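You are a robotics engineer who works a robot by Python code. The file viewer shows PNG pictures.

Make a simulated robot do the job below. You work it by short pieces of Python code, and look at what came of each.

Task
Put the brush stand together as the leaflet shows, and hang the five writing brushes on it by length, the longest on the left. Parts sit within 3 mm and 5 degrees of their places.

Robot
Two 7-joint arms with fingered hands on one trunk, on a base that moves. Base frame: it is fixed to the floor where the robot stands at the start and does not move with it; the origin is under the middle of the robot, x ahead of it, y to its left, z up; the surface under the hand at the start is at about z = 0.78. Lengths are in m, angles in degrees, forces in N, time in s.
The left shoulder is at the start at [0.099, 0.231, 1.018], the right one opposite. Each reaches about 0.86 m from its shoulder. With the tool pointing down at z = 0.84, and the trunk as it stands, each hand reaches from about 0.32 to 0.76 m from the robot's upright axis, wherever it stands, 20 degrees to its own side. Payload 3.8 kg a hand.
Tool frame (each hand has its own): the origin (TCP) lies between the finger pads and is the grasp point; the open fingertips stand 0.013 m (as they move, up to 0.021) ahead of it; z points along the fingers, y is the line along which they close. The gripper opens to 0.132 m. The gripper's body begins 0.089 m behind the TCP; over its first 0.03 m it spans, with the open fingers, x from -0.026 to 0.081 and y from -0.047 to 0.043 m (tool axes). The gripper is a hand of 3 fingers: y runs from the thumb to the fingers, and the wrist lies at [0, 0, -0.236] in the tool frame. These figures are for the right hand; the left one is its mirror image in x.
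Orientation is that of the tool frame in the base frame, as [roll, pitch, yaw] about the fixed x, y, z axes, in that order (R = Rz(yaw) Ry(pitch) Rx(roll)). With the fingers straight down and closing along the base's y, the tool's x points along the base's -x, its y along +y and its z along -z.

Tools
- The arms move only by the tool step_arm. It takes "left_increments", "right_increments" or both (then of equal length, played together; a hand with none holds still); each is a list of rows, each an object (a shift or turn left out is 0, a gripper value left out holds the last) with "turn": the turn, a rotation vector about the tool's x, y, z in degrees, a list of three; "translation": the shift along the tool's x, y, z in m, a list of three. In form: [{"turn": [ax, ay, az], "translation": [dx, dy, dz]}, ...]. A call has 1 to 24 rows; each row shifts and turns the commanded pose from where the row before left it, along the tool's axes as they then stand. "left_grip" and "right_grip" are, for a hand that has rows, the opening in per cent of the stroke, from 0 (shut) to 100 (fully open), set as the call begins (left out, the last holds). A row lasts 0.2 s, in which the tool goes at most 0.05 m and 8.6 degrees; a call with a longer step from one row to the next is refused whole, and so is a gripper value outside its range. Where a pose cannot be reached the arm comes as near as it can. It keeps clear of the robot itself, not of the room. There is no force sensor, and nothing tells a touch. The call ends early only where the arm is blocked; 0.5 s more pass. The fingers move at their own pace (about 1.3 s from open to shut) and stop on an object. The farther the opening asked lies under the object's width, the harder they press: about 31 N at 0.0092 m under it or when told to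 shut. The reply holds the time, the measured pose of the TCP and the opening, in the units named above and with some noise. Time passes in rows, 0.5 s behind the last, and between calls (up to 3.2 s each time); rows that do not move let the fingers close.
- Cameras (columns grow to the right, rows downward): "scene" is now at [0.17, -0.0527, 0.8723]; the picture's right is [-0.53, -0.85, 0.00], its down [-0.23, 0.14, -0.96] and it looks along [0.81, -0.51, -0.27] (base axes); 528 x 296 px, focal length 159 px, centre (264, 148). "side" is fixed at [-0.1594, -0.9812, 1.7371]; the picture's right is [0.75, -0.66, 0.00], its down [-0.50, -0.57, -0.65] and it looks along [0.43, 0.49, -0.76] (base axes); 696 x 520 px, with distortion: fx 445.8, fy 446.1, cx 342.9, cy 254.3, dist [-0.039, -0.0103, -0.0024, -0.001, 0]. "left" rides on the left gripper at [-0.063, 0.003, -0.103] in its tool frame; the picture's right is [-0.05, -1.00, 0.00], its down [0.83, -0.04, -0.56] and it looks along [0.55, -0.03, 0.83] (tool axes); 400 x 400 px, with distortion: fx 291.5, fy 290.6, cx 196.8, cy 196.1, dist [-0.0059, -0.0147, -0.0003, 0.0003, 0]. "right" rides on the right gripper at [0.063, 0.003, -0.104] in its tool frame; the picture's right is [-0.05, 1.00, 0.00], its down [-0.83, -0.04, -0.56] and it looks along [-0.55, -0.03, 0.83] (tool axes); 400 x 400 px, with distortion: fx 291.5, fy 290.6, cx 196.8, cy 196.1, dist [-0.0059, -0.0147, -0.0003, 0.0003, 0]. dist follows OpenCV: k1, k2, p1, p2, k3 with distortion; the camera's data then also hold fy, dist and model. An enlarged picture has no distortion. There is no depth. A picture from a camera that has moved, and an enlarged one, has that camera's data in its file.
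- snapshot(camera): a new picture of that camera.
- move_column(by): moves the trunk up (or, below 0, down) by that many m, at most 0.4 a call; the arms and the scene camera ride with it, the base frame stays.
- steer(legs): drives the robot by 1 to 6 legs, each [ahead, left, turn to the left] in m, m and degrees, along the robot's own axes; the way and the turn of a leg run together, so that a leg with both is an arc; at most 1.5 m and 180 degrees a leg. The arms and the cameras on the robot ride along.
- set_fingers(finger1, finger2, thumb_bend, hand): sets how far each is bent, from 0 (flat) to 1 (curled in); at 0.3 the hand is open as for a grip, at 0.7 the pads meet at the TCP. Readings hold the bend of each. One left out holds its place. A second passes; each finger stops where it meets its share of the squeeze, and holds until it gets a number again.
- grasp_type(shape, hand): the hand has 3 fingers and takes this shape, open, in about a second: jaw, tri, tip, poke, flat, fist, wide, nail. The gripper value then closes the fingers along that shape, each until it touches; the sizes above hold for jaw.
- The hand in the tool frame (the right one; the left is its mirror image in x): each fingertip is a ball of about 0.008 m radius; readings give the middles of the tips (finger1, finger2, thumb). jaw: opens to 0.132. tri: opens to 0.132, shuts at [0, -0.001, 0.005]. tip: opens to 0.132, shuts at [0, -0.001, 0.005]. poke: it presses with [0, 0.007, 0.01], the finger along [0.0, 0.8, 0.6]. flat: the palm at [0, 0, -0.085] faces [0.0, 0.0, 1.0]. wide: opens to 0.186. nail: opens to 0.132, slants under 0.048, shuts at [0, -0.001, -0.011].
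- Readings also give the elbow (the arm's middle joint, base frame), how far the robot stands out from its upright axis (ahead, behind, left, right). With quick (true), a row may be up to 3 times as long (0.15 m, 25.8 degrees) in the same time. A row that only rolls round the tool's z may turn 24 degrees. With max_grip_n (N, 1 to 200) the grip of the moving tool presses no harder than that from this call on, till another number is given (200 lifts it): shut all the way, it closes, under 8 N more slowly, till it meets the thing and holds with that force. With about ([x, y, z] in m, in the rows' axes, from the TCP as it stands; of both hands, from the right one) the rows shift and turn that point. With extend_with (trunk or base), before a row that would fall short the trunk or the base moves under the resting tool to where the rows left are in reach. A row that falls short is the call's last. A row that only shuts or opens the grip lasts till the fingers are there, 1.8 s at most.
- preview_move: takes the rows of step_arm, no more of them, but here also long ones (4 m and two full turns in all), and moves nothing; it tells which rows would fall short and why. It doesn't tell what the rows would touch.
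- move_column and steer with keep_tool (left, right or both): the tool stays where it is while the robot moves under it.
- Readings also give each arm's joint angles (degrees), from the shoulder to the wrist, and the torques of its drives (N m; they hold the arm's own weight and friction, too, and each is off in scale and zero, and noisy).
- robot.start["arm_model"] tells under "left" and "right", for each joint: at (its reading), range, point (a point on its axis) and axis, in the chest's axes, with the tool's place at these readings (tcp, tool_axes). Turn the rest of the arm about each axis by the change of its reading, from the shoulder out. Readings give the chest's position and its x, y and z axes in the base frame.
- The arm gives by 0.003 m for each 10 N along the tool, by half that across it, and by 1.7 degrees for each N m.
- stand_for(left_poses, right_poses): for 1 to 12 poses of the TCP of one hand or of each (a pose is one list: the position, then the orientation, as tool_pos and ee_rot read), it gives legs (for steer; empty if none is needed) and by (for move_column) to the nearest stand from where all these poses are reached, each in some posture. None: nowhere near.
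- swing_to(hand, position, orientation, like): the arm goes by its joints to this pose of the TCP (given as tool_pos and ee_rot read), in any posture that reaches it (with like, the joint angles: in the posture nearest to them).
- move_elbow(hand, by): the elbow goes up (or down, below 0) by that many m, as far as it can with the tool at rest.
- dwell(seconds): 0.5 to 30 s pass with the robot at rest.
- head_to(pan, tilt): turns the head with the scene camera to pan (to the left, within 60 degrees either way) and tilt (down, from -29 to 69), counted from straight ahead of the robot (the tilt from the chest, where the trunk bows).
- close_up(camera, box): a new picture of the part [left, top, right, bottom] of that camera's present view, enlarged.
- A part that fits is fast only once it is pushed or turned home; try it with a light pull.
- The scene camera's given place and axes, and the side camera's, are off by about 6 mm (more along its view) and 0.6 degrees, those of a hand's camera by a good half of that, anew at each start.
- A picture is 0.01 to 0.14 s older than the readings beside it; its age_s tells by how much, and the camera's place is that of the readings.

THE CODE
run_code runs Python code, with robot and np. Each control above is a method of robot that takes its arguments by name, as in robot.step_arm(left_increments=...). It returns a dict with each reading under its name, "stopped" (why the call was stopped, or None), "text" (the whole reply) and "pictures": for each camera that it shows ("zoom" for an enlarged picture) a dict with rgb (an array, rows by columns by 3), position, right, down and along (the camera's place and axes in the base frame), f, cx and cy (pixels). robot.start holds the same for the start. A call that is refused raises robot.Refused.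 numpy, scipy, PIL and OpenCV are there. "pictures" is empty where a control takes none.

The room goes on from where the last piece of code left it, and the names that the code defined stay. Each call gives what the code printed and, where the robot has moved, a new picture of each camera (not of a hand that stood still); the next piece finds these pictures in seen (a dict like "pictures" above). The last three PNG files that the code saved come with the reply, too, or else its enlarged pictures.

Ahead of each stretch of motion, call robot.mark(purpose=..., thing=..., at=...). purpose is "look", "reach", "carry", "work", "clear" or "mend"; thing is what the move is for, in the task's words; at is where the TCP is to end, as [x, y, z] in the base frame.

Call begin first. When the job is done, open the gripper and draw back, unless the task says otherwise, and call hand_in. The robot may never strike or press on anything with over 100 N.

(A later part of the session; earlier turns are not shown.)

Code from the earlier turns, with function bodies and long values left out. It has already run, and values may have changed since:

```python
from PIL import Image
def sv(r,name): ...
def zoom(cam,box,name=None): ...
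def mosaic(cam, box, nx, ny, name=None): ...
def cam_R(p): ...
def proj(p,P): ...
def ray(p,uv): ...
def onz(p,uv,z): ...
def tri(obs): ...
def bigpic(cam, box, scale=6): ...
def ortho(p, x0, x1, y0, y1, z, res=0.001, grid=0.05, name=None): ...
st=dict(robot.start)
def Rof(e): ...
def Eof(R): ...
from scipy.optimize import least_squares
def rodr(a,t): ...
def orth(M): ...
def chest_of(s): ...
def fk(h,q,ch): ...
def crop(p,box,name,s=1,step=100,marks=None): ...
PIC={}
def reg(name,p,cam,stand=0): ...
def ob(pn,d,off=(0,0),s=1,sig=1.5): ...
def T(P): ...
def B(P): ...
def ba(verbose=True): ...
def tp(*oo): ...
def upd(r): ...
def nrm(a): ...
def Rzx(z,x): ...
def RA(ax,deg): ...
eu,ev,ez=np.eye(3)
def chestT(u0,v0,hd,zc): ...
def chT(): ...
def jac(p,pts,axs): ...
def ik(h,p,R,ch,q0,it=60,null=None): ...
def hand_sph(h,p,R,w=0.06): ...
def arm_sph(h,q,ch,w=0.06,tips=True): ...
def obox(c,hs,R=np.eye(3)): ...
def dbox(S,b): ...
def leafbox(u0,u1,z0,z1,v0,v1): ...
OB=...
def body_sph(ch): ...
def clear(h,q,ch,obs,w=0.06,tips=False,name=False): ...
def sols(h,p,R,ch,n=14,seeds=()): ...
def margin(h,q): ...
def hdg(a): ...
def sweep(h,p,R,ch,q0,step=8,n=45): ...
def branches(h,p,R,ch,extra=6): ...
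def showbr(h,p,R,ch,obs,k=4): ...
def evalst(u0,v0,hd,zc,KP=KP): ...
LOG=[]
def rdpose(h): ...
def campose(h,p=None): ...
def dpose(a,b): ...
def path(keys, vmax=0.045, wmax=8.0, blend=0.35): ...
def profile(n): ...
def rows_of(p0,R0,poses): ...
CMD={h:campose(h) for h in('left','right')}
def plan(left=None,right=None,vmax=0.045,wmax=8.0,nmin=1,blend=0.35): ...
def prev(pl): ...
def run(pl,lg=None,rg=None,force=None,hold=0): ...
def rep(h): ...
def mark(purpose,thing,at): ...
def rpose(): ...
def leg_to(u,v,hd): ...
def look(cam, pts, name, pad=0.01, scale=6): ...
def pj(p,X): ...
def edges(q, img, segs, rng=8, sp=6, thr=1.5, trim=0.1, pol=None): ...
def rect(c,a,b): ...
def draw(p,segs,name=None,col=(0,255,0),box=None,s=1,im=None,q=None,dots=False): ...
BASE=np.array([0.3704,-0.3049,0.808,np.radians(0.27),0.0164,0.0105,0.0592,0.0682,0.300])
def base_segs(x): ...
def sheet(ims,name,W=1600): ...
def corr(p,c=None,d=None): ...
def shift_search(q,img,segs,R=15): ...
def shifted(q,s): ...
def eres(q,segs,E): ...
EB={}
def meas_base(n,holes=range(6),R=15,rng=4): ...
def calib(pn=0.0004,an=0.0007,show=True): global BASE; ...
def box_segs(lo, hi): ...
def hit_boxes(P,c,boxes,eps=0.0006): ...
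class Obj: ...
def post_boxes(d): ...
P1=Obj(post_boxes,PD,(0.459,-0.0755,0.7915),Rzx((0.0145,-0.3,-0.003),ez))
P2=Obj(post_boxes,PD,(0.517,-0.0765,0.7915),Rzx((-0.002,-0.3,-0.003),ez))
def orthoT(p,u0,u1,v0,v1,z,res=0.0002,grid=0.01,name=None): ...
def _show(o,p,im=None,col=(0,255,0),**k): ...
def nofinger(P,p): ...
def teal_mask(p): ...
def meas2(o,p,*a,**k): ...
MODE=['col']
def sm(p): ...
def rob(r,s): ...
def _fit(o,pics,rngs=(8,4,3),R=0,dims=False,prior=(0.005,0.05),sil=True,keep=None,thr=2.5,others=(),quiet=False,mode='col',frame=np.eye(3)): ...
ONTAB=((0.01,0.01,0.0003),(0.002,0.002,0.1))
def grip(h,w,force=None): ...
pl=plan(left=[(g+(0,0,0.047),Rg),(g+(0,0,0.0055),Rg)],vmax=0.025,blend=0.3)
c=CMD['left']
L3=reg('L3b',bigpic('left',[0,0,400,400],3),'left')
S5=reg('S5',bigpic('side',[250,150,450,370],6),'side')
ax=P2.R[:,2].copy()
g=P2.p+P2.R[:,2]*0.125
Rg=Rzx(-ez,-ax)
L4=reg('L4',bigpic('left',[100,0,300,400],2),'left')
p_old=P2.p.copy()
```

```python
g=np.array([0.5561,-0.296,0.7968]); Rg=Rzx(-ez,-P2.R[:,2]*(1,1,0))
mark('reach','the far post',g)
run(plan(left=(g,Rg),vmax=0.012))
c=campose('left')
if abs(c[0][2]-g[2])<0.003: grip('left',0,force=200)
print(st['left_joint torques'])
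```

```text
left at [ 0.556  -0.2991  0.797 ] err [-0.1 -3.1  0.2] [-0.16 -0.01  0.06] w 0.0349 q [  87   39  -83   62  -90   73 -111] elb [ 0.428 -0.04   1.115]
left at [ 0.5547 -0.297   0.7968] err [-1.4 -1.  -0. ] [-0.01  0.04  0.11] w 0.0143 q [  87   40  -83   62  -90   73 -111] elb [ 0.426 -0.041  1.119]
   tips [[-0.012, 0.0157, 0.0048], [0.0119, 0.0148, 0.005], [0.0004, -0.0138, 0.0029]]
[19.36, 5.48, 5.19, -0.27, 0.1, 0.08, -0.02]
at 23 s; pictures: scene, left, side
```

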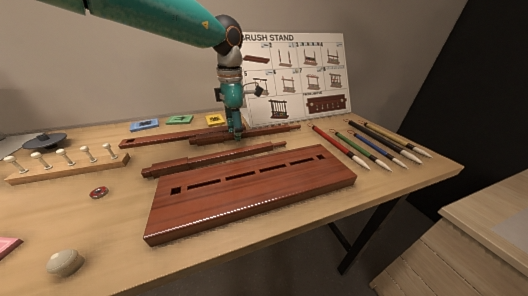

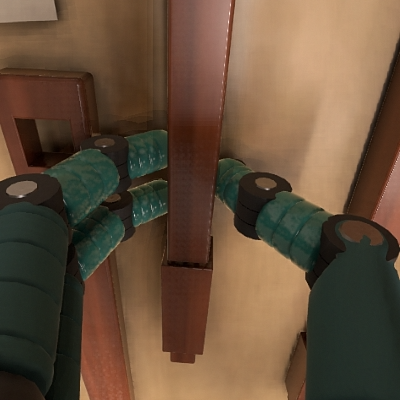

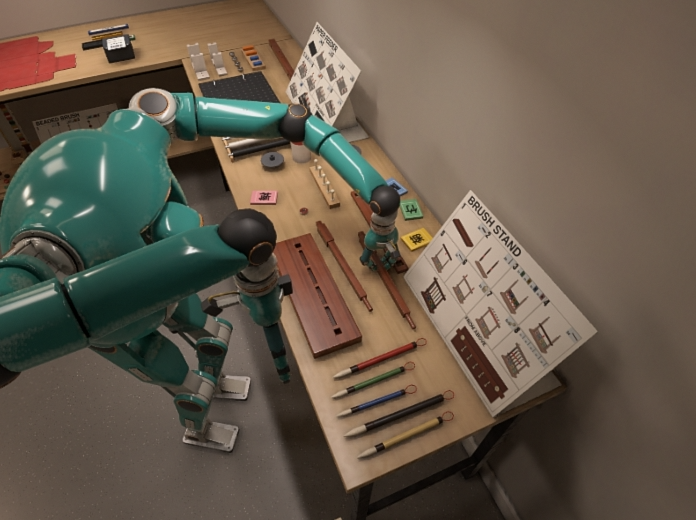

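```python
def hold(o,h):
    c=campose(h); o.h=h; o.rel=(c[1].T@(o.p-c[0]),c[1].T@o.R)
def follow(o):
    c=campose(o.h); o.p=c[0]+c[1]@o.rel[0]; o.R=c[1]@o.rel[1]
def hand_for(o,p,R):
    Rh=R@o.rel[1].T; return np.array(p,float)-Rh@o.rel[0],Rh
def nearest_sym(R,Rref,n=4):
    c=[R@RA(ez,360/n*k) for k in range(n)]; return max(c,key=lambda M:np.trace(M.T@Rref))
def mort(s): Rb=rodr(ez,BASE[3]); return BASE[:3]+Rb[:,1]*s*BASE[8]/2,Rb
L5=reg('L5',bigpic('left',[140,0,260,400],3),'left')
P2.fit([L5],rngs=(12,6,3),prior=((0.01,0.01,0.002),(0.01,0.03,0.1))); hold(P2,'left'); print(P2.rel)
m,Rb=mort(-1); Rt=nearest_sym(Rb,RA(eu,-90)@P2.R)
k3=hand_for(P2,m+(0,0,0.022),Rt); c=CMD['left']; print(k3)
pl=plan(left=[(c[0]+(-0.005,0,0.06),c[1]),((0.44,-0.39,0.975),RA(eu,-55)@c[1]),k3],vmax=0.04,wmax=7)
if prev(pl):
    mark('carry','the first post',k3[0]); run(pl,hold=2)
```

```text
p [ 0.5575 -0.1658  0.7917] moved [0.3 0.4 0.5] [-0.16  1.83 -0.27] n,med [(81, 0.46)] 
(array([0.1312, 0.0022, 0.0051]), array([[-0.0084,  0.0067, -0.9999],
       [ 0.0308, -0.9995, -0.0069],
       [-0.9995, -0.0309,  0.0082]]))
(array([ 0.3694, -0.4477,  0.96  ]), array([[-0.0066,  0.9993,  0.0359],
       [-0.0085,  0.0358, -0.9993],
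       [-0.9999, -0.0069,  0.0082]]))
16 rows: every row is in reach
left at [ 0.3685 -0.4454  0.9602] err [-0.9  2.3  0.1] [ 0.01 -0.11  0.2 ] w 0.0149 q [  41   39  -46  110 -148    7  -75] elb [0.338 0.09  0.937]
at 27 s; pictures: scene, left, side, 491_zoom.png, 492_zoom.png, 493_zoom.png
```

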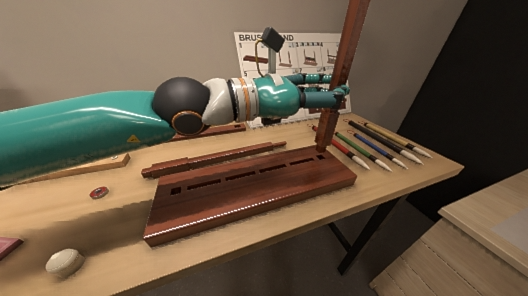

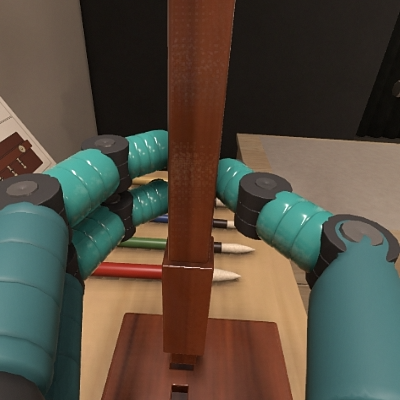

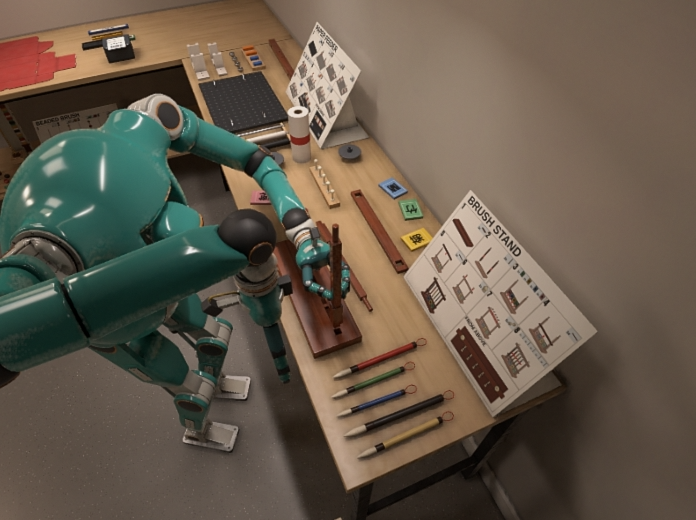

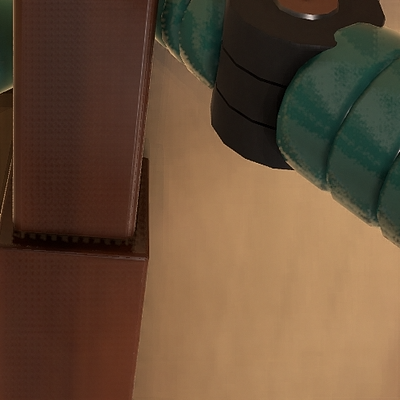

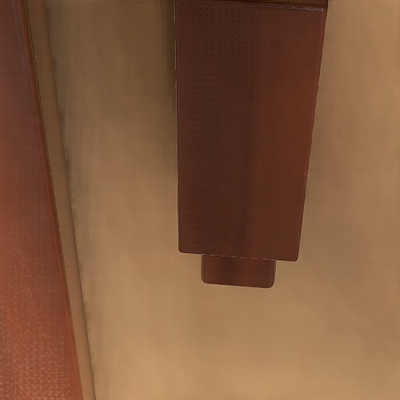

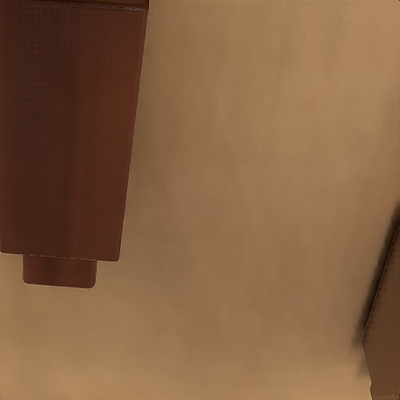

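```python
follow(P2); m,Rb=mort(-1)
reg_=[m+(0.012,0.045,0),m+(-0.012,-0.015,0),m+(0,0,0.11)]
L6=look('left',reg_+[m+(0,0,0.2)],'L6',0.012,scale=4); C3=look('scene',reg_+[m+(0,0.25,0),m+(0,0,0.25)],'C3',0.02); R3=look('right',reg_+[m+(0,0.12,0)],'R3',0.02); S6=look('side',reg_+[m+(0,0,0.3)],'S6',0.02)
MODE[0]='int'
for n,hs in [('C3',range(6)),('L6',[1,5]),('R3',[1,5])]: print(n,meas_base(n,hs,R=12))
def around(p,X,r=0.035,out=400):
    uv=pj(p,X); k=r*p['f']/((B(X)-p['position'])@p['along']); box=[max(uv[0]-k,0),max(uv[1]-k,0),uv[0]+k,uv[1]+k]; return dict(box=box,s=out/(2*k))
def views(ps,X,objs,r=0.035,out=400,name='a.png',base=True,W=1600):
    ims=[]
    for p in ps:
        k=around(p,X,r,out); im=draw(p,base_segs(BASE) if base else [],col=(0,255,255),dots=True,**k)
        for o in objs: im=o.show(p,im,**k)
        ims.append(im)
    sheet(ims,name,W)
views([L6,C3,R3,S6],m+(0,0,0.02),[P2])
```

```text
C3 (array([1., 0.]), 157)
L6 (array([  1., -11.]), 48)
R3 (array([ 5., -2.]), 77)
at 27 s; pictures: a.png
```

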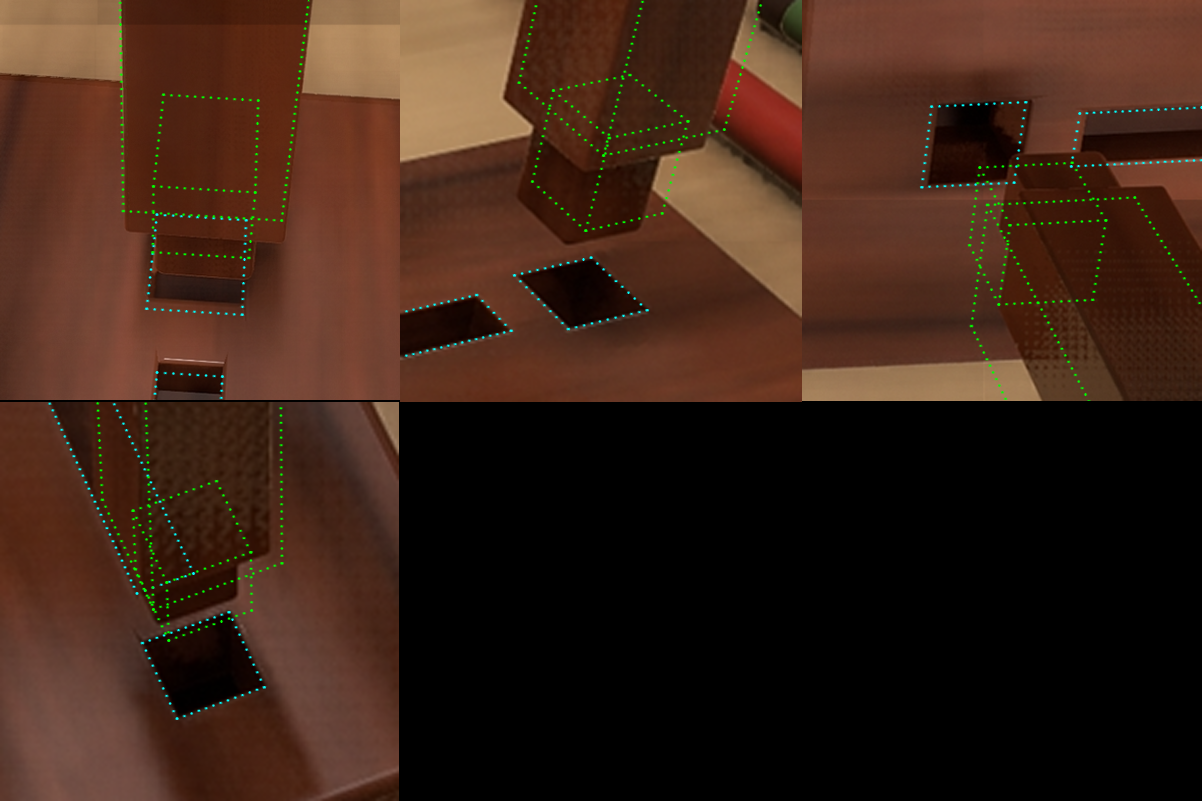

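```python
def meas_base(n,holes=range(6),R=15,rng=4,others=(),store=True):
    MODE[0]='int'; p=PIC[n]; q=corr(p); S=base_segs(BASE); idx=np.array([4*h+k for h in holes for k in range(4)])
    s=shift_search(q,sm(p),S[idx],R) if R else (0,0); E=edges(shifted(q,s),sm(p),S[idx],rng=rng); E[:,0]=idx[E[:,0].astype(int)]
    i=E[:,0].astype(int); P=S[i,0]+(S[i,1]-S[i,0])*E[:,1:2]; ok=~teal_mask(p)[E[:,3].astype(int),E[:,2].astype(int)]
    for o in others: ok&=~hit_boxes((P-o.p)@o.R,(T(q['position'])-o.p)@o.R,o.boxes(o.dims),-0.002)
    E=E[ok]
    if store: EB[n]=E
    return E
def register(p,holes=range(6),others=(),R=12,pn=0.0007,an=0.001,store=False):
    n=[k for k,v in PIC.items() if v is p][-1]; S=base_segs(BASE)
    for RR,rg in((R,4),(0,3)):
        E=meas_base(n,holes,RR,rg,others,store)
        if len(E)<6: print(n,'few edges'); return
        f=lambda d:np.r_[rob(eres(corr(p,None,d),S,E),3 if RR else 1.2)/3,d[:3]/pn,d[3:]/an]
        p['d']=least_squares(f,p.get('d',np.zeros(6)),x_scale=0.001).x
    print(n,len(E),'med %.2f'%np.median(np.abs(eres(corr(p),S,E))),np.round(p['d'][:3]*1000,1),np.round(np.degrees(p['d'][3:]),2))
P2.p+=(0,0.004,-0.001)
meas_base('C3',[0,2,3,4,5,1],12,others=[P2]); meas_base('L6',[1,5],14,others=[P2]); meas_base('R3',[1,5],12,others=[P2])
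calib(pn=0.0006)
print()
P2.fit([C3,R3,S6,L6],rngs=(14,8,4,3),mode='mix',prior=(0.005,0.03))
print('tip',P2.p-mort(-1)[0],dpose((P2.p,P2.R),(m,nearest_sym(Rb,P2.R))))
views([L6,C3,R3,S6],m+(0,0,0.02),[P2])
```

```text
side [ 1.5 -3.9 -1.3] [ 0.14 -0.26 -0.09]
scene [-1.2 -1.5 -3.6] [ 0.55 -0.17 -0.13]
left [0.3 1.8 4.2] [ 0.07 -0.09  0.18]
right [-3.   0.9  2.2] [ 0.08 -0.18  0.07]
BASE [ 0.37   -0.3039  0.8079  0.0049  0.0166  0.0108  0.0591  0.0681  0.2999]
C0 med 0.25 [-0.1 -0.2  0.5] [-0.02  0.02 -0.01] | C1 med 0.29 [ 0.3 -0.3  0.1] [ 0.01 -0.01  0.01] | C2 med 0.41 [-0.1  0.2 -0.3] [ 0.01 -0.01 -0.01] | C3 med 0.57 [-0.1  0.2 -0.3] [ 0.01 -0.01  0.01] | L0 med 0.27 [0.2 0.4 0.1] [-0.01  0.01 -0.03] | L1 med 0.20 [-0.1 -0.1 -0.1] [ 0.01  0.   -0.01] | L2 med 0.51 [ 0.2 -0.2  0.3] [ 0.01 -0.01  0.05] | L6 med 0.22 [-0.2  0.1 -0.1] [-0. -0.  0.] | R0 med 0.46 [ 0.3  0.1 -0.3] [-0.01  0.02  0.01] | R1 med 0.24 [ 0.6 -0.   0.8] [0.02 0.   0.  ] | R2 med 0.17 [-0.4 -0.2  0. ] [ 0.   -0.01 -0.01] | R3 med 0.22 [-0.9  0.2 -0.2] [-0.01 -0.01  0.01] | S0 med 0.43 [-0.  0. -0.] [-0. -0. -0.] | S1 med 0.32 [-0. -0.  0.] [ 0. -0.  0.] | S3 med 0.28 [ 0. -0.  0.] [ 0.  0. -0.] | 
p [ 0.3696 -0.4474  0.8281] moved [-0.6  0.1  0.1] [ 0.42  0.25 -0.52] n,med [(84, 1.06), (111, 1.21), (73, 1.09), (122, 0.78)] 
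tip [-0.0011  0.0065  0.0202] (array([-1.3,  6.4, 21.2]), array([ 0.43,  0.14, -0.32]))
at 27 s; pictures: a.png
```

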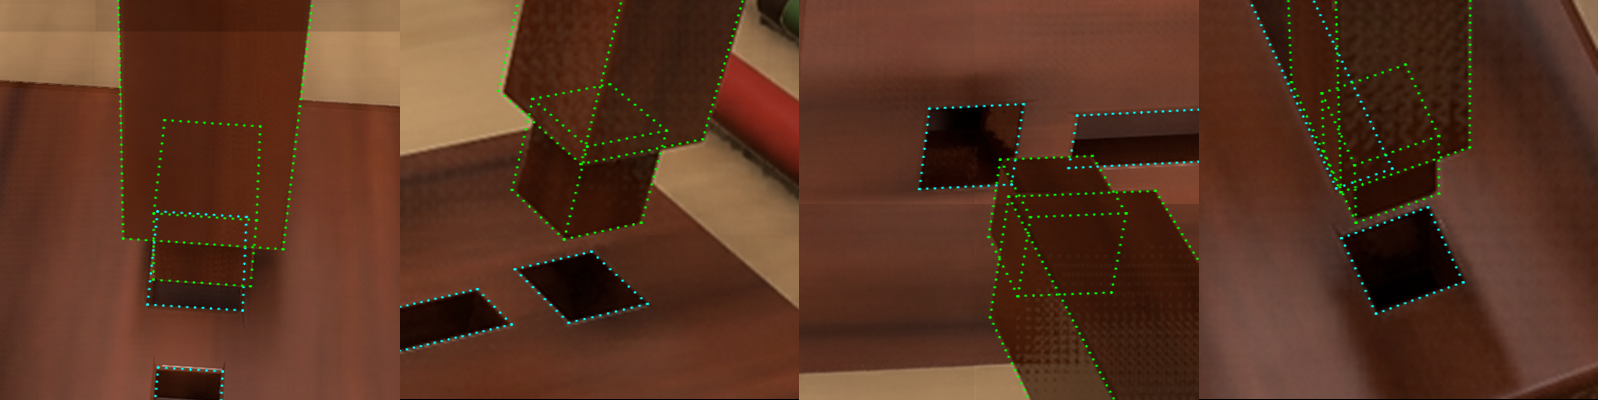

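```python
def nudge(o,p,R,gain=1.0):
    # command that takes the held thing from its measured pose to p,R
    dR=R@o.R.T; c=CMD[o.h]
    return np.array(p,float)+dR@(c[0]-o.p),dR@c[1]
def tiny(): Image.fromarray(np.zeros((8,8,3),np.uint8)).save('z.png')
def post_check(P,s,tag,cams=('left','scene','right','side'),hs={}):
    follow(P); m,Rb=mort(s); ps=[]; pts=[m+(0.012,0.045,0),m+(-0.012,-0.045,0),m+(0,0,0.11)]
    for c in cams:
        p=look(c,pts+{'left':[m+(0,0,0.19)],'scene':[m+(0,-s*0.2,0),m+(0,0,0.25)],'right':[m+(0,-s*0.12,0)],'side':[m+(0,0,0.3),m+(0,-s*0.2,0)]}[c],c[:2]+tag,0.012,scale=4 if c=='left' else 6)
        register(p,hs.get(c,range(6)),[P],R=8,pn=0.0007 if c!='side' else 0.0001,an=0.001 if c!='side' else 0.0002); ps.append(p)
    P.fit(ps,rngs=(10,5,3),mode='mix',prior=(0.003,0.02)); hold(P,P.h)
    print('tip-mortise',*dpose((P.p,P.R),(m,nearest_sym(Rb,P.R))))
    views(ps,m+(0,0,0.008),[P],r=0.025)
hold(P2,'left'); m,Rb=mort(-1)
run(plan(left=nudge(P2,m+(0,0,0.003),nearest_sym(Rb,P2.R)),vmax=0.01),hold=3)
post_check(P2,-1,'7',hs={'right':[1,5],'left':[1,5]})
```

```text
left at [ 0.371  -0.4521  0.9424] err [ 0.8  1.1 -0.5] [ 0.11  0.33 -0.05] w 0.0149 q [  41   37  -47  106 -142    4  -82] elb [0.333 0.081 0.931]
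le7 13 med 0.32 [ 0.1  1.  -0.6] [-0.03  0.   -0.  ]
sc7 102 med 0.87 [-0.   0.1 -0.2] [-0. -0. -0.]
ri7 35 med 0.28 [-0.4  0.2  0.2] [-0.01 -0.02  0.  ]
si7 18 med 0.42 [-0.  0. -0.] [-0. -0.  0.]
p [ 0.3709 -0.4541  0.8086] moved [-0.5  0.7 -1.7] [ 0.48 -0.04 -0.94] n,med [(123, 0.48), (90, 1.95), (80, 0.8), (75, 1.53)] 
tip-mortise [ 0.2 -0.3  0.7] [ 0.58  0.4  -1.18]
at 28 s; pictures: scene, left, side, a.png
```

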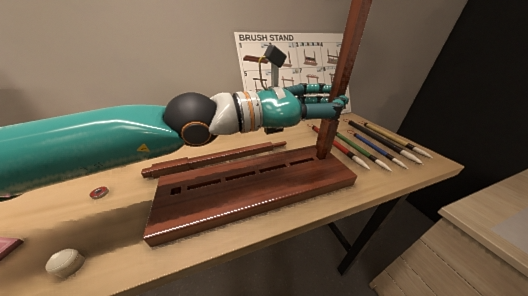

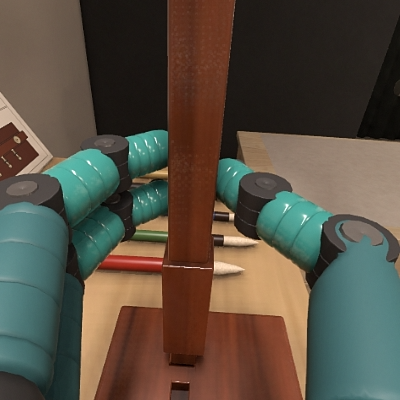

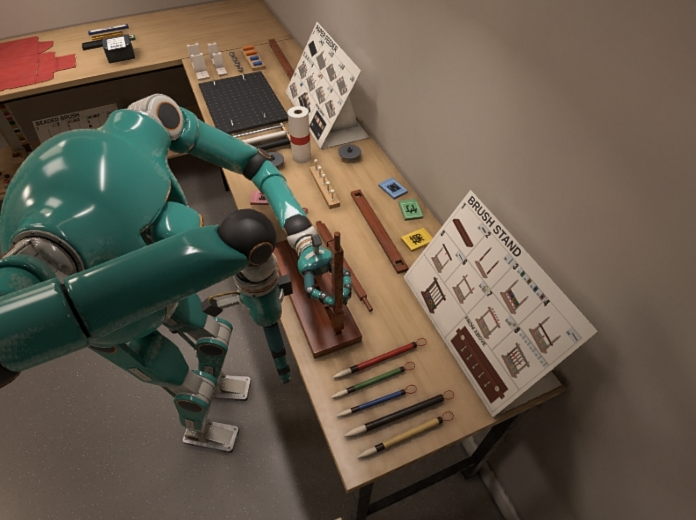

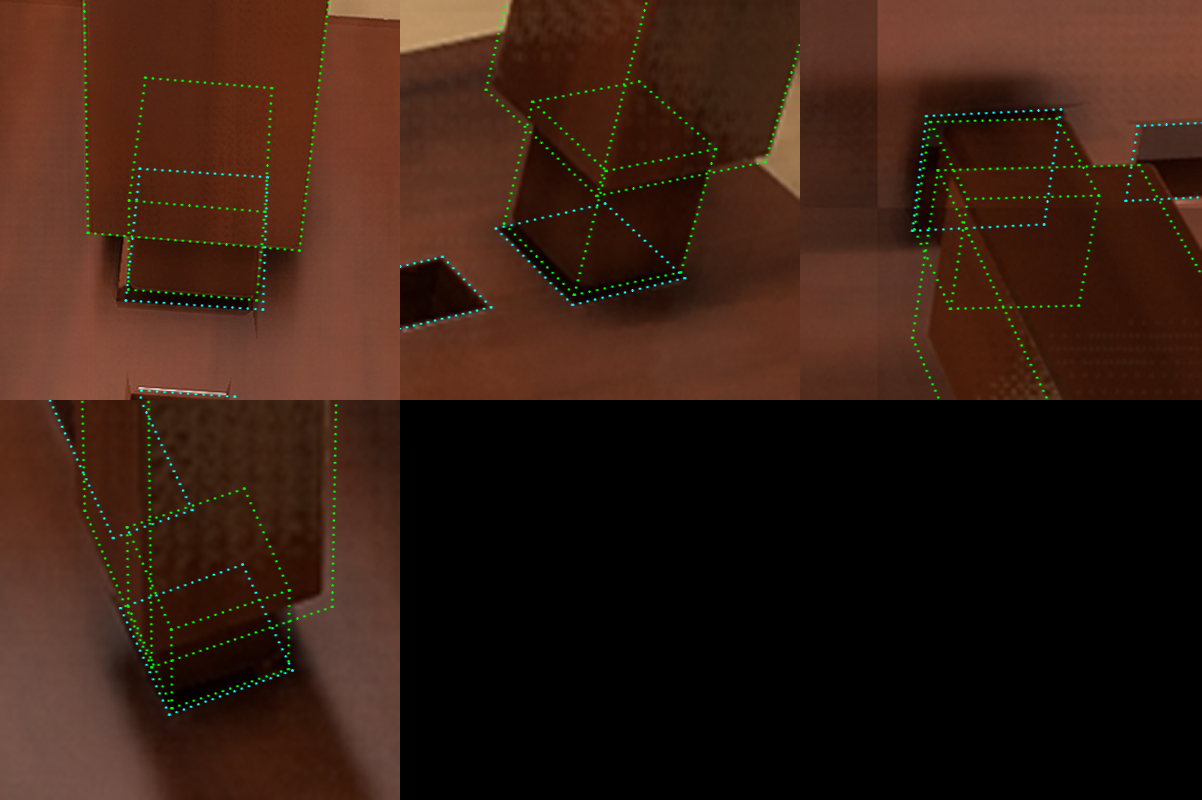

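```python
c=CMD['left']
run(plan(left=[(c[0]+(0,0.0005,-0.001),c[1]),(c[0]+(0,0.0005,-0.009),c[1])],vmax=0.003),hold=1)
print(st['left_joint torques'],LOG[-2][6])
follow(P2); m,Rb=mort(-1)
ps=[look(c_,[m+(0.012,0.025,0),m+(-0.012,-0.025,0),m+(0,0,0.04)],'t'+c_,0.012) for c_ in('left','scene','right')]
views(ps,m+(0,0,0.008),[],r=0.025,base=False)
```

```text
left at [ 0.3704 -0.4511  0.9324] err [ 0.2  1.5 -1.4] [ 0.11  0.19 -0.01] w 0.0149 q [  41   37  -48  105 -142    3  -83] elb [0.331 0.084 0.933]
[11.9, 2.47, 5.16, 5.05, 0.1, -1.23, -0.04] [12.17, 3.27, 5.39, 5.33, 0.12, -1.17, 0.01]
at 30 s; pictures: scene, left, side, a.png
```

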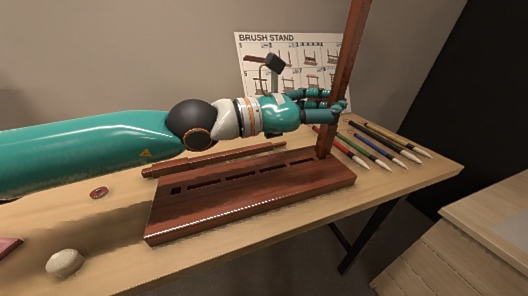

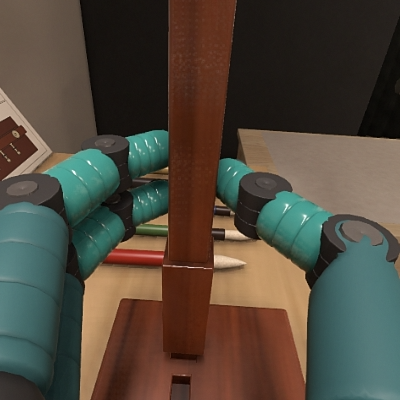

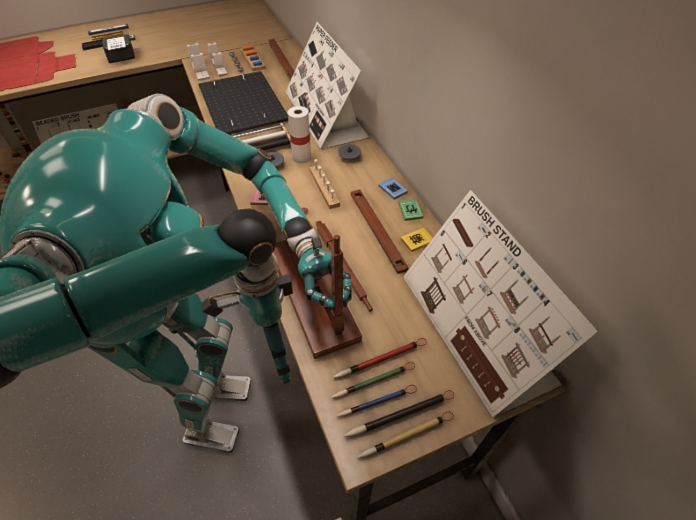

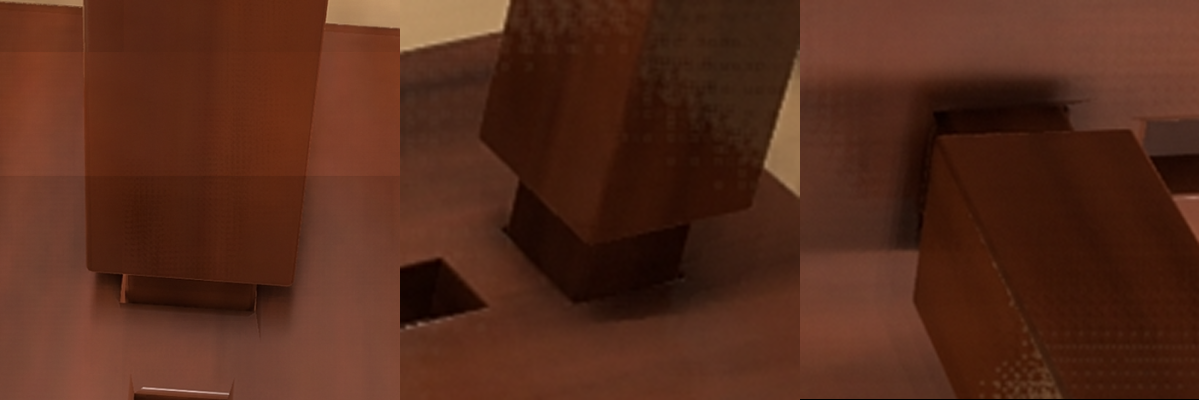

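```python
def wrench(h,tau0,at=None):
    # force on the hand from the change in drive torques
    p,R,pts,axs=fk(h,st[h+'_joint angles'],chT()); J=jac(p if at is None else at,pts,axs); dt=np.array(st[h+'_joint torques'])-np.array(tau0)
    w=1/np.array([.6,.6,.4,.3,.06,.06,.05]); A=np.vstack([-(J.T)*w[:,None],np.diag([.01,.01,.01,3,3,3])]); x=np.linalg.lstsq(A,np.r_[dt*w,np.zeros(6)],rcond=None)[0]
    return np.round(x[:3],1),np.round(x[3:],2)
tau0=list(st['left_joint torques']); c=CMD['left']
mark('work','the first post, pushed home',c[0]+(0,0,-0.014))
run(plan(left=(c[0]+(0,0,-0.0145),c[1]),vmax=0.004),hold=1); print(wrench('left',tau0))
ps=[look(c_,[m+(0.012,0.025,0),m+(-0.012,-0.025,0),m+(0,0,0.04)],'t'+c_,0.012) for c_ in('left','scene','right')]
views(ps,m+(0,0,0.008),[],r=0.025,base=False)
```

```text
left at [ 0.3709 -0.4529  0.9203] err [ 0.6 -0.2  0.9] [-0.07  0.18 -0.11] w 0.0149 q [  41   37  -50  103 -142    0  -83] elb [0.33  0.081 0.93 ]
(array([-0.5,  2. ,  5.2]), array([-0.  , -0.02,  0.05]))
at 31 s; pictures: scene, left, side, a.png
```

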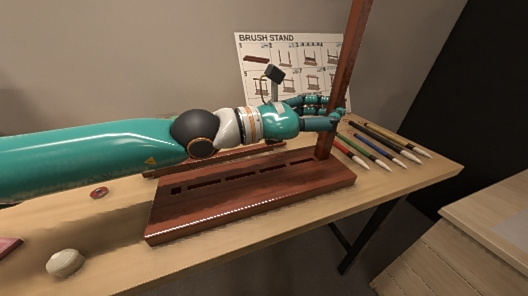

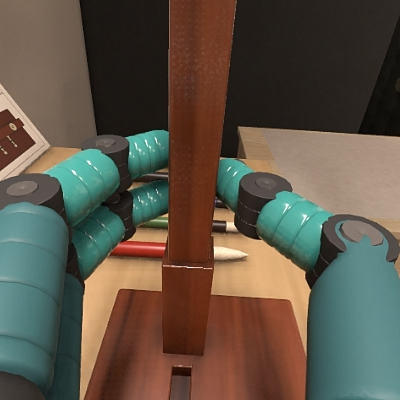

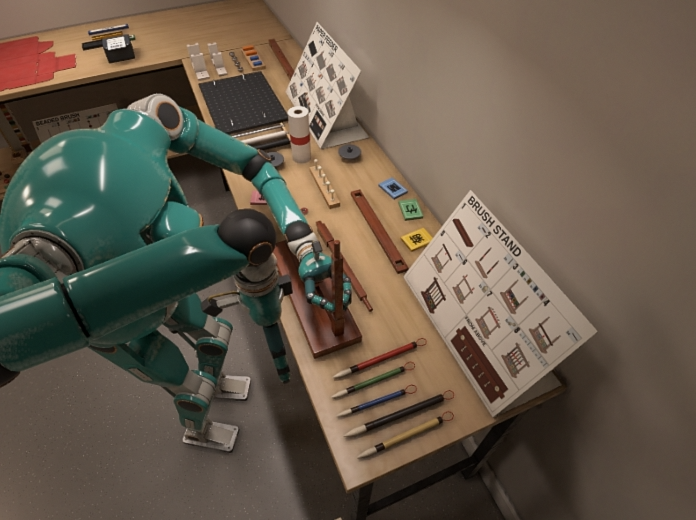

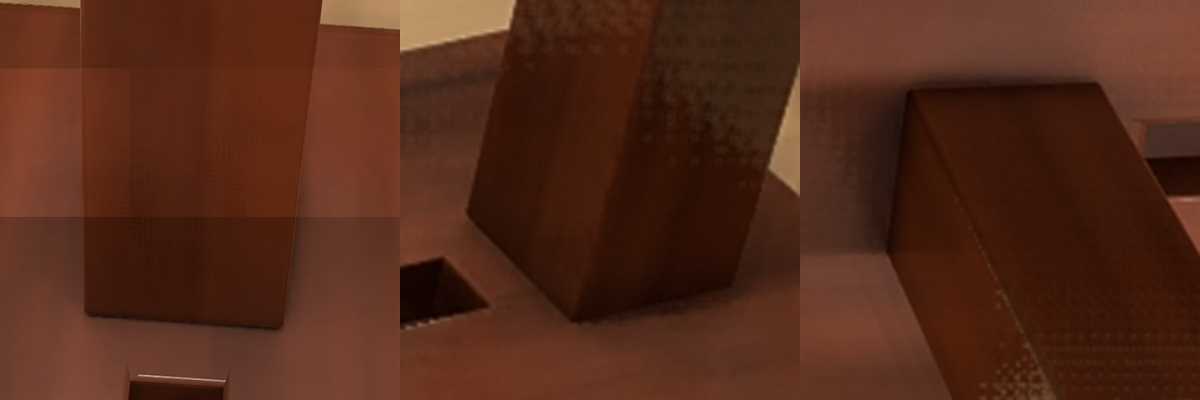

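```python
c=CMD['left']
run(plan(left=(c[0]+(0,0,-0.005),c[1]),vmax=0.003)); print(wrench('left',tau0))
pa=[look(c_,[m+(0.012,0.025,0),m+(-0.012,-0.025,0),m+(0,0,0.04)],'t'+c_,0.012) for c_ in('scene',)]
run(plan(left=(c[0]+(0,0,0.005),c[1]),vmax=0.005)); print(wrench('left',tau0))
ps=[look(c_,[m+(0.012,0.025,0),m+(-0.012,-0.025,0),m+(0,0,0.04)],'t'+c_,0.012) for c_ in('scene',)]
views(pa+ps,m+(0,0,0.008),[],r=0.025,base=True)
```

```text
left at [ 0.37   -0.4525  0.9202] err [-0.2  0.1  5.8] [-0.71  0.14 -0.11] w 0.0149 q [  41   36  -50  103 -142   -1  -83] elb [0.328 0.079 0.929]
(array([ 1. ,  1.3, 12.1]), array([-0.18, -0.12,  0.08]))
left at [ 0.3692 -0.4524  0.924 ] err [-1.   0.3 -0.4] [ 0.15  0.11 -0.12] w 0.0143 q [  41   37  -49  104 -142    2  -83] elb [0.328 0.083 0.929]
(array([0.2, 0.2, 0.3]), array([ 0.16, -0.04,  0.01]))
at 33 s; pictures: scene, left, side, a.png
```

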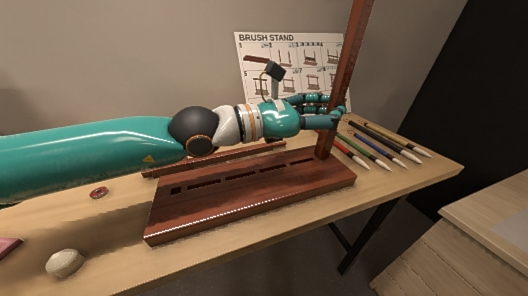

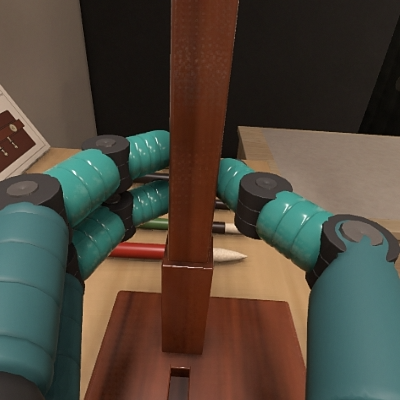

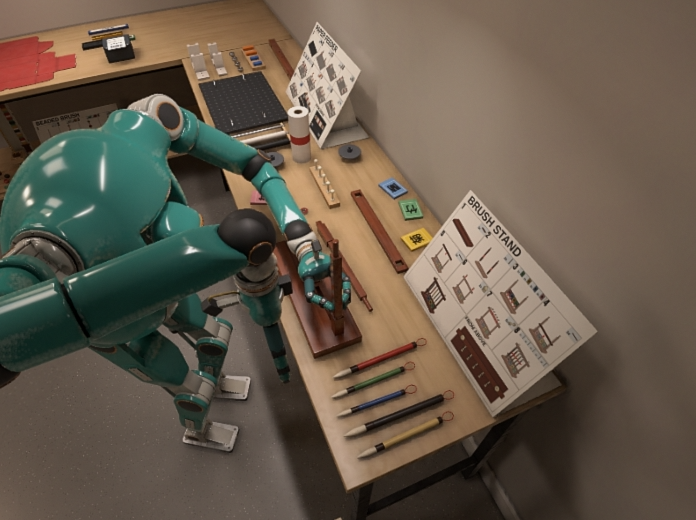

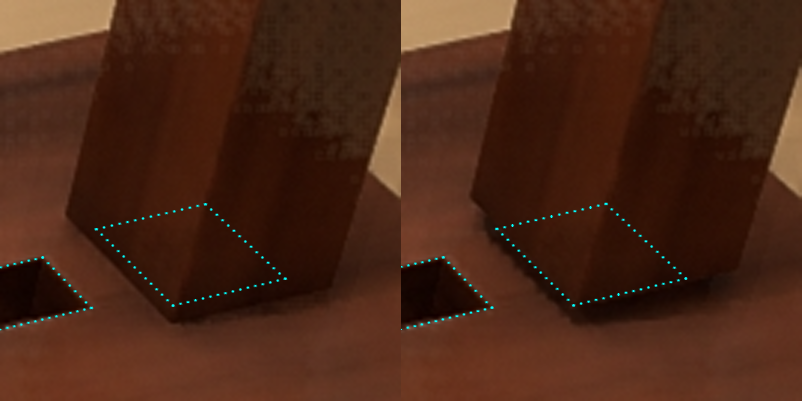

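```python
c=CMD['left']
run(plan(left=(c[0]+(0,0,-0.005),c[1]),vmax=0.003)); print(wrench('left',tau0))
mark('clear','the first post',c[0]+(0,0.06,0))
grip('left',0.040)
def sim(h,poses,q0,ch,null=None):
    q=np.array(q0,float); Q=[]
    for p,R in poses:
        q,e=ik(h,p,R,ch,q,it=12,null=null); Q.append(q)
    return np.array(Q),e
ax=P1.R[:,2]*(1,1,0); g=P1.p+P1.R[:,2]*0.128; Rg=Rzx(-ez,-ax); c=CMD['left']
pl=plan(left=[(c[0]+(0,0.06,0.005),c[1]),(g+(-0.01,0,0.11),RA(eu,-15)@Rg),(g+(0,0,0.035),Rg)],vmax=0.04)
Q,e=sim('left',pl['left'],st['left_joint angles'],chT()); print(Q[-1].round(),e,min(clear('left',q,chT(),OB) for q in Q))
if prev(pl):
    mark('reach','the second post',g+(0,0,0.005)); run(pl,hold=1)
L4=reg('L4',bigpic('left',[100,0,300,400],2),'left')
P1.fit([L4],rngs=(12,6,3),prior=ONTAB)
P1.show(L4,name='a.png',s=0.7);
```

```text
left at [ 0.3705 -0.4534  0.9197] err [ 0.3 -0.8  0.4] [ 0.01  0.15 -0.2 ] w 0.0142 q [  41   36  -50  103 -142    1  -84] elb [0.327 0.077 0.928]
(array([ 0.2, -0.6,  1.8]), array([ 0.  , -0.12,  0.12]))
left at [ 0.37   -0.4534  0.9194] err [-0.2 -0.7  0. ] [ 0.16  0.27 -0.03] w 0.0396 q [  41   37  -50  103 -142    1  -84] elb [0.327 0.077 0.928]
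   tips [[-0.0112, 0.0279, 0.0048], [0.0122, 0.0271, 0.005], [-0.0006, -0.0296, 0.0036]]
[ 79.  60. -75. 103. -99.  77. -88.] 2.1996279853009663e-06 0.055300652453972296
15 rows: every row is in reach
left at [ 0.4643 -0.2045  0.8252] err [-0.3 -0.1 -0.1] [-0.09  0.13  0.05] w 0.0399 q [  77   60  -73  103 -100   78  -89] elb [0.431 0.086 1.123]
p [ 0.4583 -0.0745  0.7914] moved [ 0.3  2.1 -0.1] [0.  0.  0.2] n,med [(95, 0.56)]
at 39 s; pictures: scene, left, side, a.png
```

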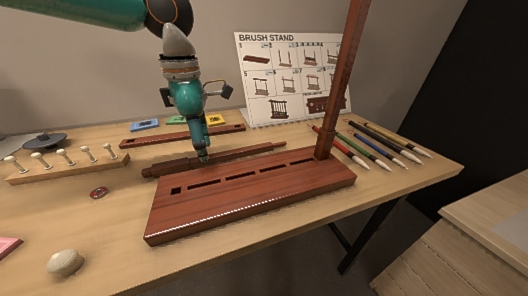

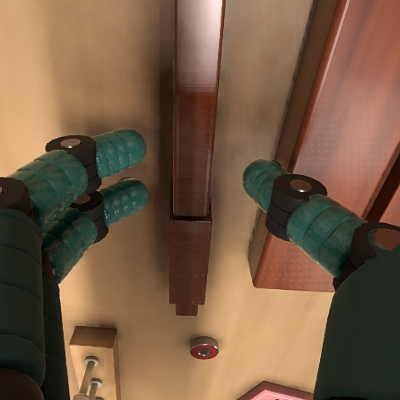

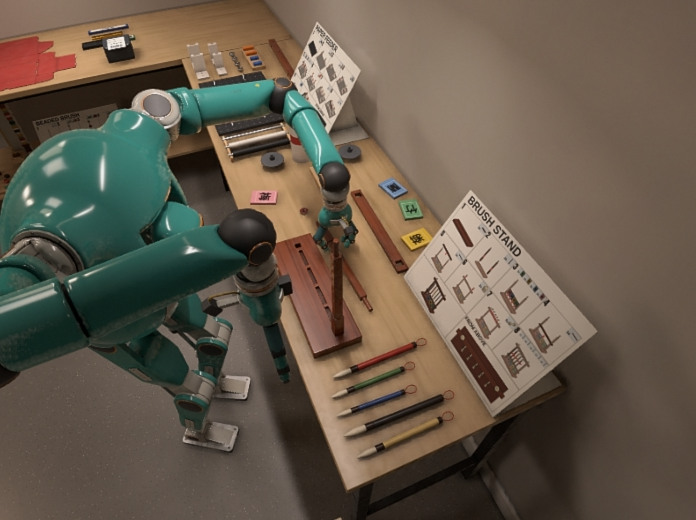

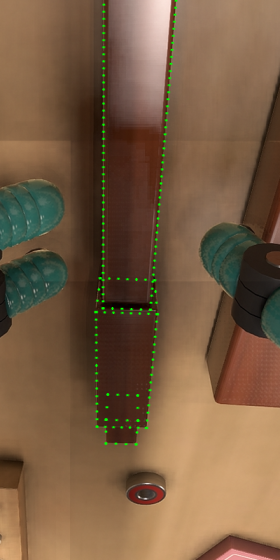

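```python
def onplane_tool(p,uv,h,x):
    q=corr(p); c=campose(h,p); o=c[1].T@(T(q['position'])-c[0]); d=c[1].T@T(ray(q,np.array(uv,float))); return o+d*(x-o[0])/d[0]
pl_=dict(seen['left'],cam='left')
for n,uv,x in [('th dip',(301,185),-0.009),('th pip',(386,235),-0.010),('f dip',(70,143),-0.0205),('f pip',(0,187),-0.021),('f2 dip',(88,198),0.003)]: print(n,onplane_tool(pl_,uv,'left',x))
print(st['left_fingertips'])
C4=look('scene',[mort(-1)[0],mort(-1)[0]+(0,0,0.25),mort(1)[0]],'C4',0.02); tiny()
register(C4,[0,2,3,4]); follow(P2); P2.p=mort(-1)[0]-(0,0,0.019); P2.R=Rb.copy()
S7=look('side',[mort(-1)[0],mort(-1)[0]+(0,0,0.33)],'S7',0.02)
P2.fit([C4,S7],rngs=(10,5,3),mode='mix',prior=(0.001,0.03),keep=lambda P,p:P[:,2]>0.0195)
```

```text
th dip [-0.009  -0.0357 -0.0161]
th pip [-0.01   -0.0507 -0.0422]
f dip [-0.0205  0.0405 -0.0155]
f pip [-0.021   0.047  -0.0431]
f2 dip [ 0.003   0.0397 -0.0117]
[[-0.0112, 0.0279, 0.0048], [0.0122, 0.0271, 0.005], [-0.0006, -0.0296, 0.0036]]
C4 137 med 0.86 [-0.   0.1 -0.3] [-0. -0. -0.]
p [ 0.3706 -0.4542  0.7896] moved [-0.1 -0.4  0.6] [ 0.1   0.15 -1.24] n,med [(66, 1.04), (74, 0.79)]
at 39 s; pictures: z.png
```

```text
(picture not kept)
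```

```python
rel_post=P2.rel
ax=P1.R[:,2]*(1,1,0); g=P1.p+P1.R[:,2]*0.131; g[2]=0.797; g[0]+=0.0005; Rg=Rzx(-ez,-ax)
run(plan(left=(g,Rg),vmax=0.012),lg=0.032)
c=campose('left'); assert abs(c[0][2]-g[2])<0.003
grip('left',0,force=200); assert 0.012<st['left_gripper_width']<0.018
P1.h='left'; P1.rel=rel_post; print(rel_post)
m,Rb=mort(1); follow(P1); Rt=nearest_sym(Rb,RA(eu,-90)@P1.R)
k3=hand_for(P1,m+(0,0,0.016),Rt); c=CMD['left']
pl=plan(left=[(c[0]+(0,0.005,0.06),c[1]),((0.42,-0.16,0.975),RA(eu,-55)@c[1]),k3],vmax=0.04,wmax=7)
Q,e=sim('left',pl['left'],st['left_joint angles'],chT()); print(Q[::3].round(),Q[-1].round(),e,min(clear('left',q,chT(),OB,name=True) for q in Q[2:]),fk('left',Q[-1],chT())[2][3])
ok=prev(pl)
```

```text
left at [ 0.4676 -0.2064  0.7976] err [ 1.6 -1.1  0.6] [-0.19  0.19 -0.26] w 0.0308 q [  75   58  -74  100 -102   76  -89] elb [0.43  0.079 1.108]
left at [ 0.4676 -0.2061  0.7973] err [ 1.6 -0.8  0.3] [-0.19  0.19 -0.25] w 0.0165 q [  75   58  -74  100 -102   76  -89] elb [0.43  0.079 1.108]
   tips [[-0.0122, 0.0156, 0.0045], [0.0124, 0.0153, 0.0051], [-0.0001, -0.0136, 0.0025]]
(array([0.1337, 0.0012, 0.0002]), array([[-0.0243,  0.0027, -0.9997],
       [ 0.0561, -0.9984, -0.004 ],
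       [-0.9981, -0.0562,  0.0241]]))
[[  76.   60.  -73.  102. -100.   78.  -88.]
 [  73.   74.  -65.  116.  -94.   69.  -90.]
 [  61.   92.  -57.  126.  -83.   43. -102.]
 [  40.  105.  -48.  131.  -35.   17. -153.]
 [ -10.   76.   -0.  129.  -36.   23. -172.]
 [ -12.   43.    7.  126.  -51.   42. -172.]] [ -12.   43.    7.  126.  -51.   42. -172.] 1.0753320408263618e-05 (np.float64(0.10186240715489923), 'base') [0.1266 0.2791 0.941 ]
16 rows: every row is in reach
at 41 s; pictures: scene, left, side
```

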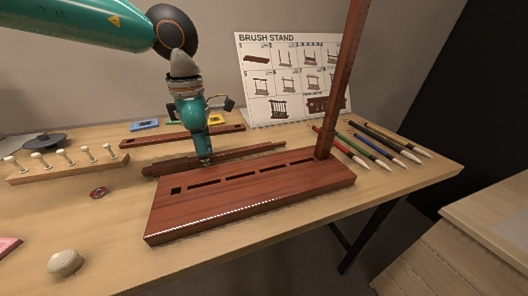

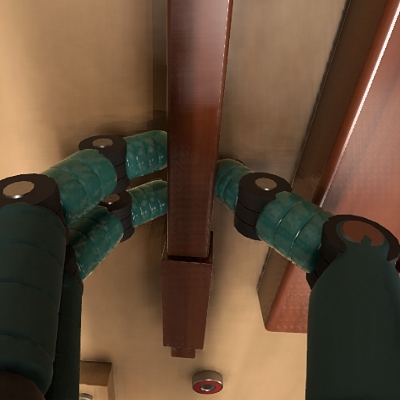

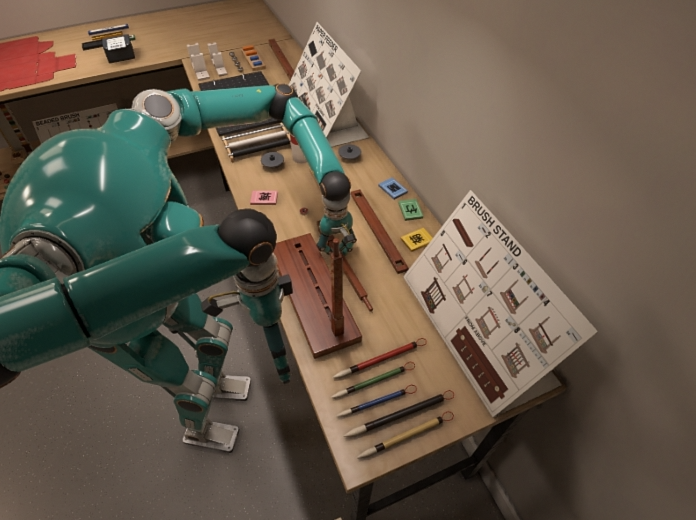

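```python
def jpath(h,q0,q1,ch,n=6):
    return [fk(h,q0+(q1-q0)*t,ch)[:2] for t in np.linspace(0,1,n+1)[1:]]
ch=chT(); c=CMD['left']; k1=(c[0]+(0,0.005,0.07),c[1])
q1,_=ik('left',*k1,ch,st['left_joint angles'])
for b in branches('left',*k3,ch,2):
    for q in b[::5]: print(q.round(),fk('left',q,ch)[2][3].round(2))
    print()
qe,_=ik('left',*k3,ch,[45,92,-85,125,-128,-44,-87]); print(qe)
ks=jpath('left',q1,qe,ch,8)
for k in ks: print(k[0],k[0]+k[1]@P1.rel[0], k[0]+k[1]@(P1.rel[0]+P1.rel[1][:,2]*0.34))
pl=plan(left=[k1]+ks[:-1]+[k3],vmax=0.04,wmax=7)
Q,e=sim('left',pl['left'],st['left_joint angles'],ch); print(Q.round(),e); prev(pl)
```

```text
[  94.   89. -145.  127. -114.  -63. -101.] [0.37 0.22 1.22]
[  71.   95. -116.  128. -120.  -54.  -96.] [0.34 0.25 1.2 ]
[  45.   97.  -86.  128. -124.  -48.  -91.] [0.32 0.28 1.18]
[  20.   95.  -57.  127. -129.  -43.  -85.] [0.3  0.29 1.16]
[  -0.   87.  -31.  126. -142.  -35.  -73.] [0.27 0.31 1.12]

[  92.   90. -142.  127.   66.   62.   80.] [0.37 0.22 1.22]
[  68.   96. -113.  128.   60.   53.   85.] [0.34 0.26 1.2 ]
[ 43.  97. -84. 128.  56.  48.  89.] [0.32 0.28 1.18]
[ 18.  94. -54. 127.  50.  42.  96.] [0.3  0.3  1.16]
[ -2.  86. -29. 126.  36.  34. 109.] [0.26 0.32 1.12]
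[-10.  75. -14. 126.  11.  29. 132.] [0.22 0.33 1.07]
[-13.  63.  -5. 126. -16.  30. 157.] [0.18 0.32 1.02]

[  22.  -17.   59.  127.   87. -114.   29.] [ 0.11 -0.05  0.85]
[  5.  -2.  37. 127.  96. -91.  29.] [0.08 0.06 0.84]
[ -6.  19.  21. 126. 108. -66.  23.] [0.08 0.18 0.87]
[-12.  40.   9. 126. 125. -45.  11.] [0.12 0.27 0.93]
[-13.  57.  -0. 126. 150. -32. -11.] [0.16 0.31 0.99]

[  19.  -15.   55.  127.  -92.  111. -150.] [ 0.1  -0.04  0.84]
[   3.    1.   35.  127.  -83.   87. -152.] [0.08 0.08 0.84]
[  -7.   22.   19.  126.  -70.   63. -158.] [0.09 0.2  0.87]
[ -12.   43.    7.  126.  -51.   42. -172.] [0.13 0.28 0.94]

[  43.0626   96.6628  -83.6733  127.914  -123.896   -47.7311  -90.6504]
[ 0.4708 -0.2124  0.8397] [ 0.4625 -0.0817  0.8125] [ 0.4855 -0.4154  0.8731]
[ 0.4717 -0.2207  0.8246] [ 0.4631 -0.098   0.7718] [ 0.4868 -0.4129  0.8979]
[ 0.4672 -0.2243  0.8214] [ 0.4601 -0.1144  0.7455] [ 0.4803 -0.3983  0.9314]
[ 0.4567 -0.2224  0.8296] [ 0.452  -0.1295  0.7336] [ 0.4663 -0.3718  0.9717]
[ 0.4405 -0.2146  0.8485] [ 0.4384 -0.1422  0.7361] [ 0.4461 -0.3334  1.0171]
[ 0.4193 -0.2003  0.877 ] [ 0.4194 -0.1513  0.7526] [ 0.4216 -0.2838  1.0657]
[ 0.3947 -0.1791  0.9139] [ 0.3958 -0.1556  0.7822] [ 0.3953 -0.2236  1.1154]
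[ 0.3684 -0.1507  0.9576] [ 0.3693 -0.154   0.8239] [ 0.3693 -0.154   1.1639]
[[  76.   60.  -73.  102. -100.   78.  -88.]
 [  79.   62.  -71.  105.  -97.   81.  -88.]
 [  78.   64.  -70.  107.  -97.   77.  -88.]
 [  73.   66.  -69.  108. -100.   69.  -89.]
 [  69.   68.  -67.  110. -102.   61.  -89.]
 [  65.   71.  -66.  111. -104.   52.  -90.]
 [  60.   73.  -65.  113. -106.   44.  -91.]
 [  56.   75.  -63.  115. -107.   35.  -93.]
 [  51.   77.  -62.  116. -107.   26.  -95.]
 [  47.   80.  -62.  118. -105.   17.  -99.]
 [  47.   83.  -67.  120.  -93.    5. -112.]
 [  21.   77.  -37.  120.  -73.   13. -139.]
 [   8.   71.  -22.  121.  -60.   17. -157.]
 [  -1.   63.  -11.  123.  -53.   24. -167.]
 [  -8.   55.   -2.  124.  -51.   32. -172.]
 [ -11.   46.    5.  125.  -52.   39. -172.]
 [ -12.   43.    7.  126.  -51.   42. -172.]] 3.452040942584696e-06
17 rows: every row is in reach
at 41 s; pictures: scene, side
```

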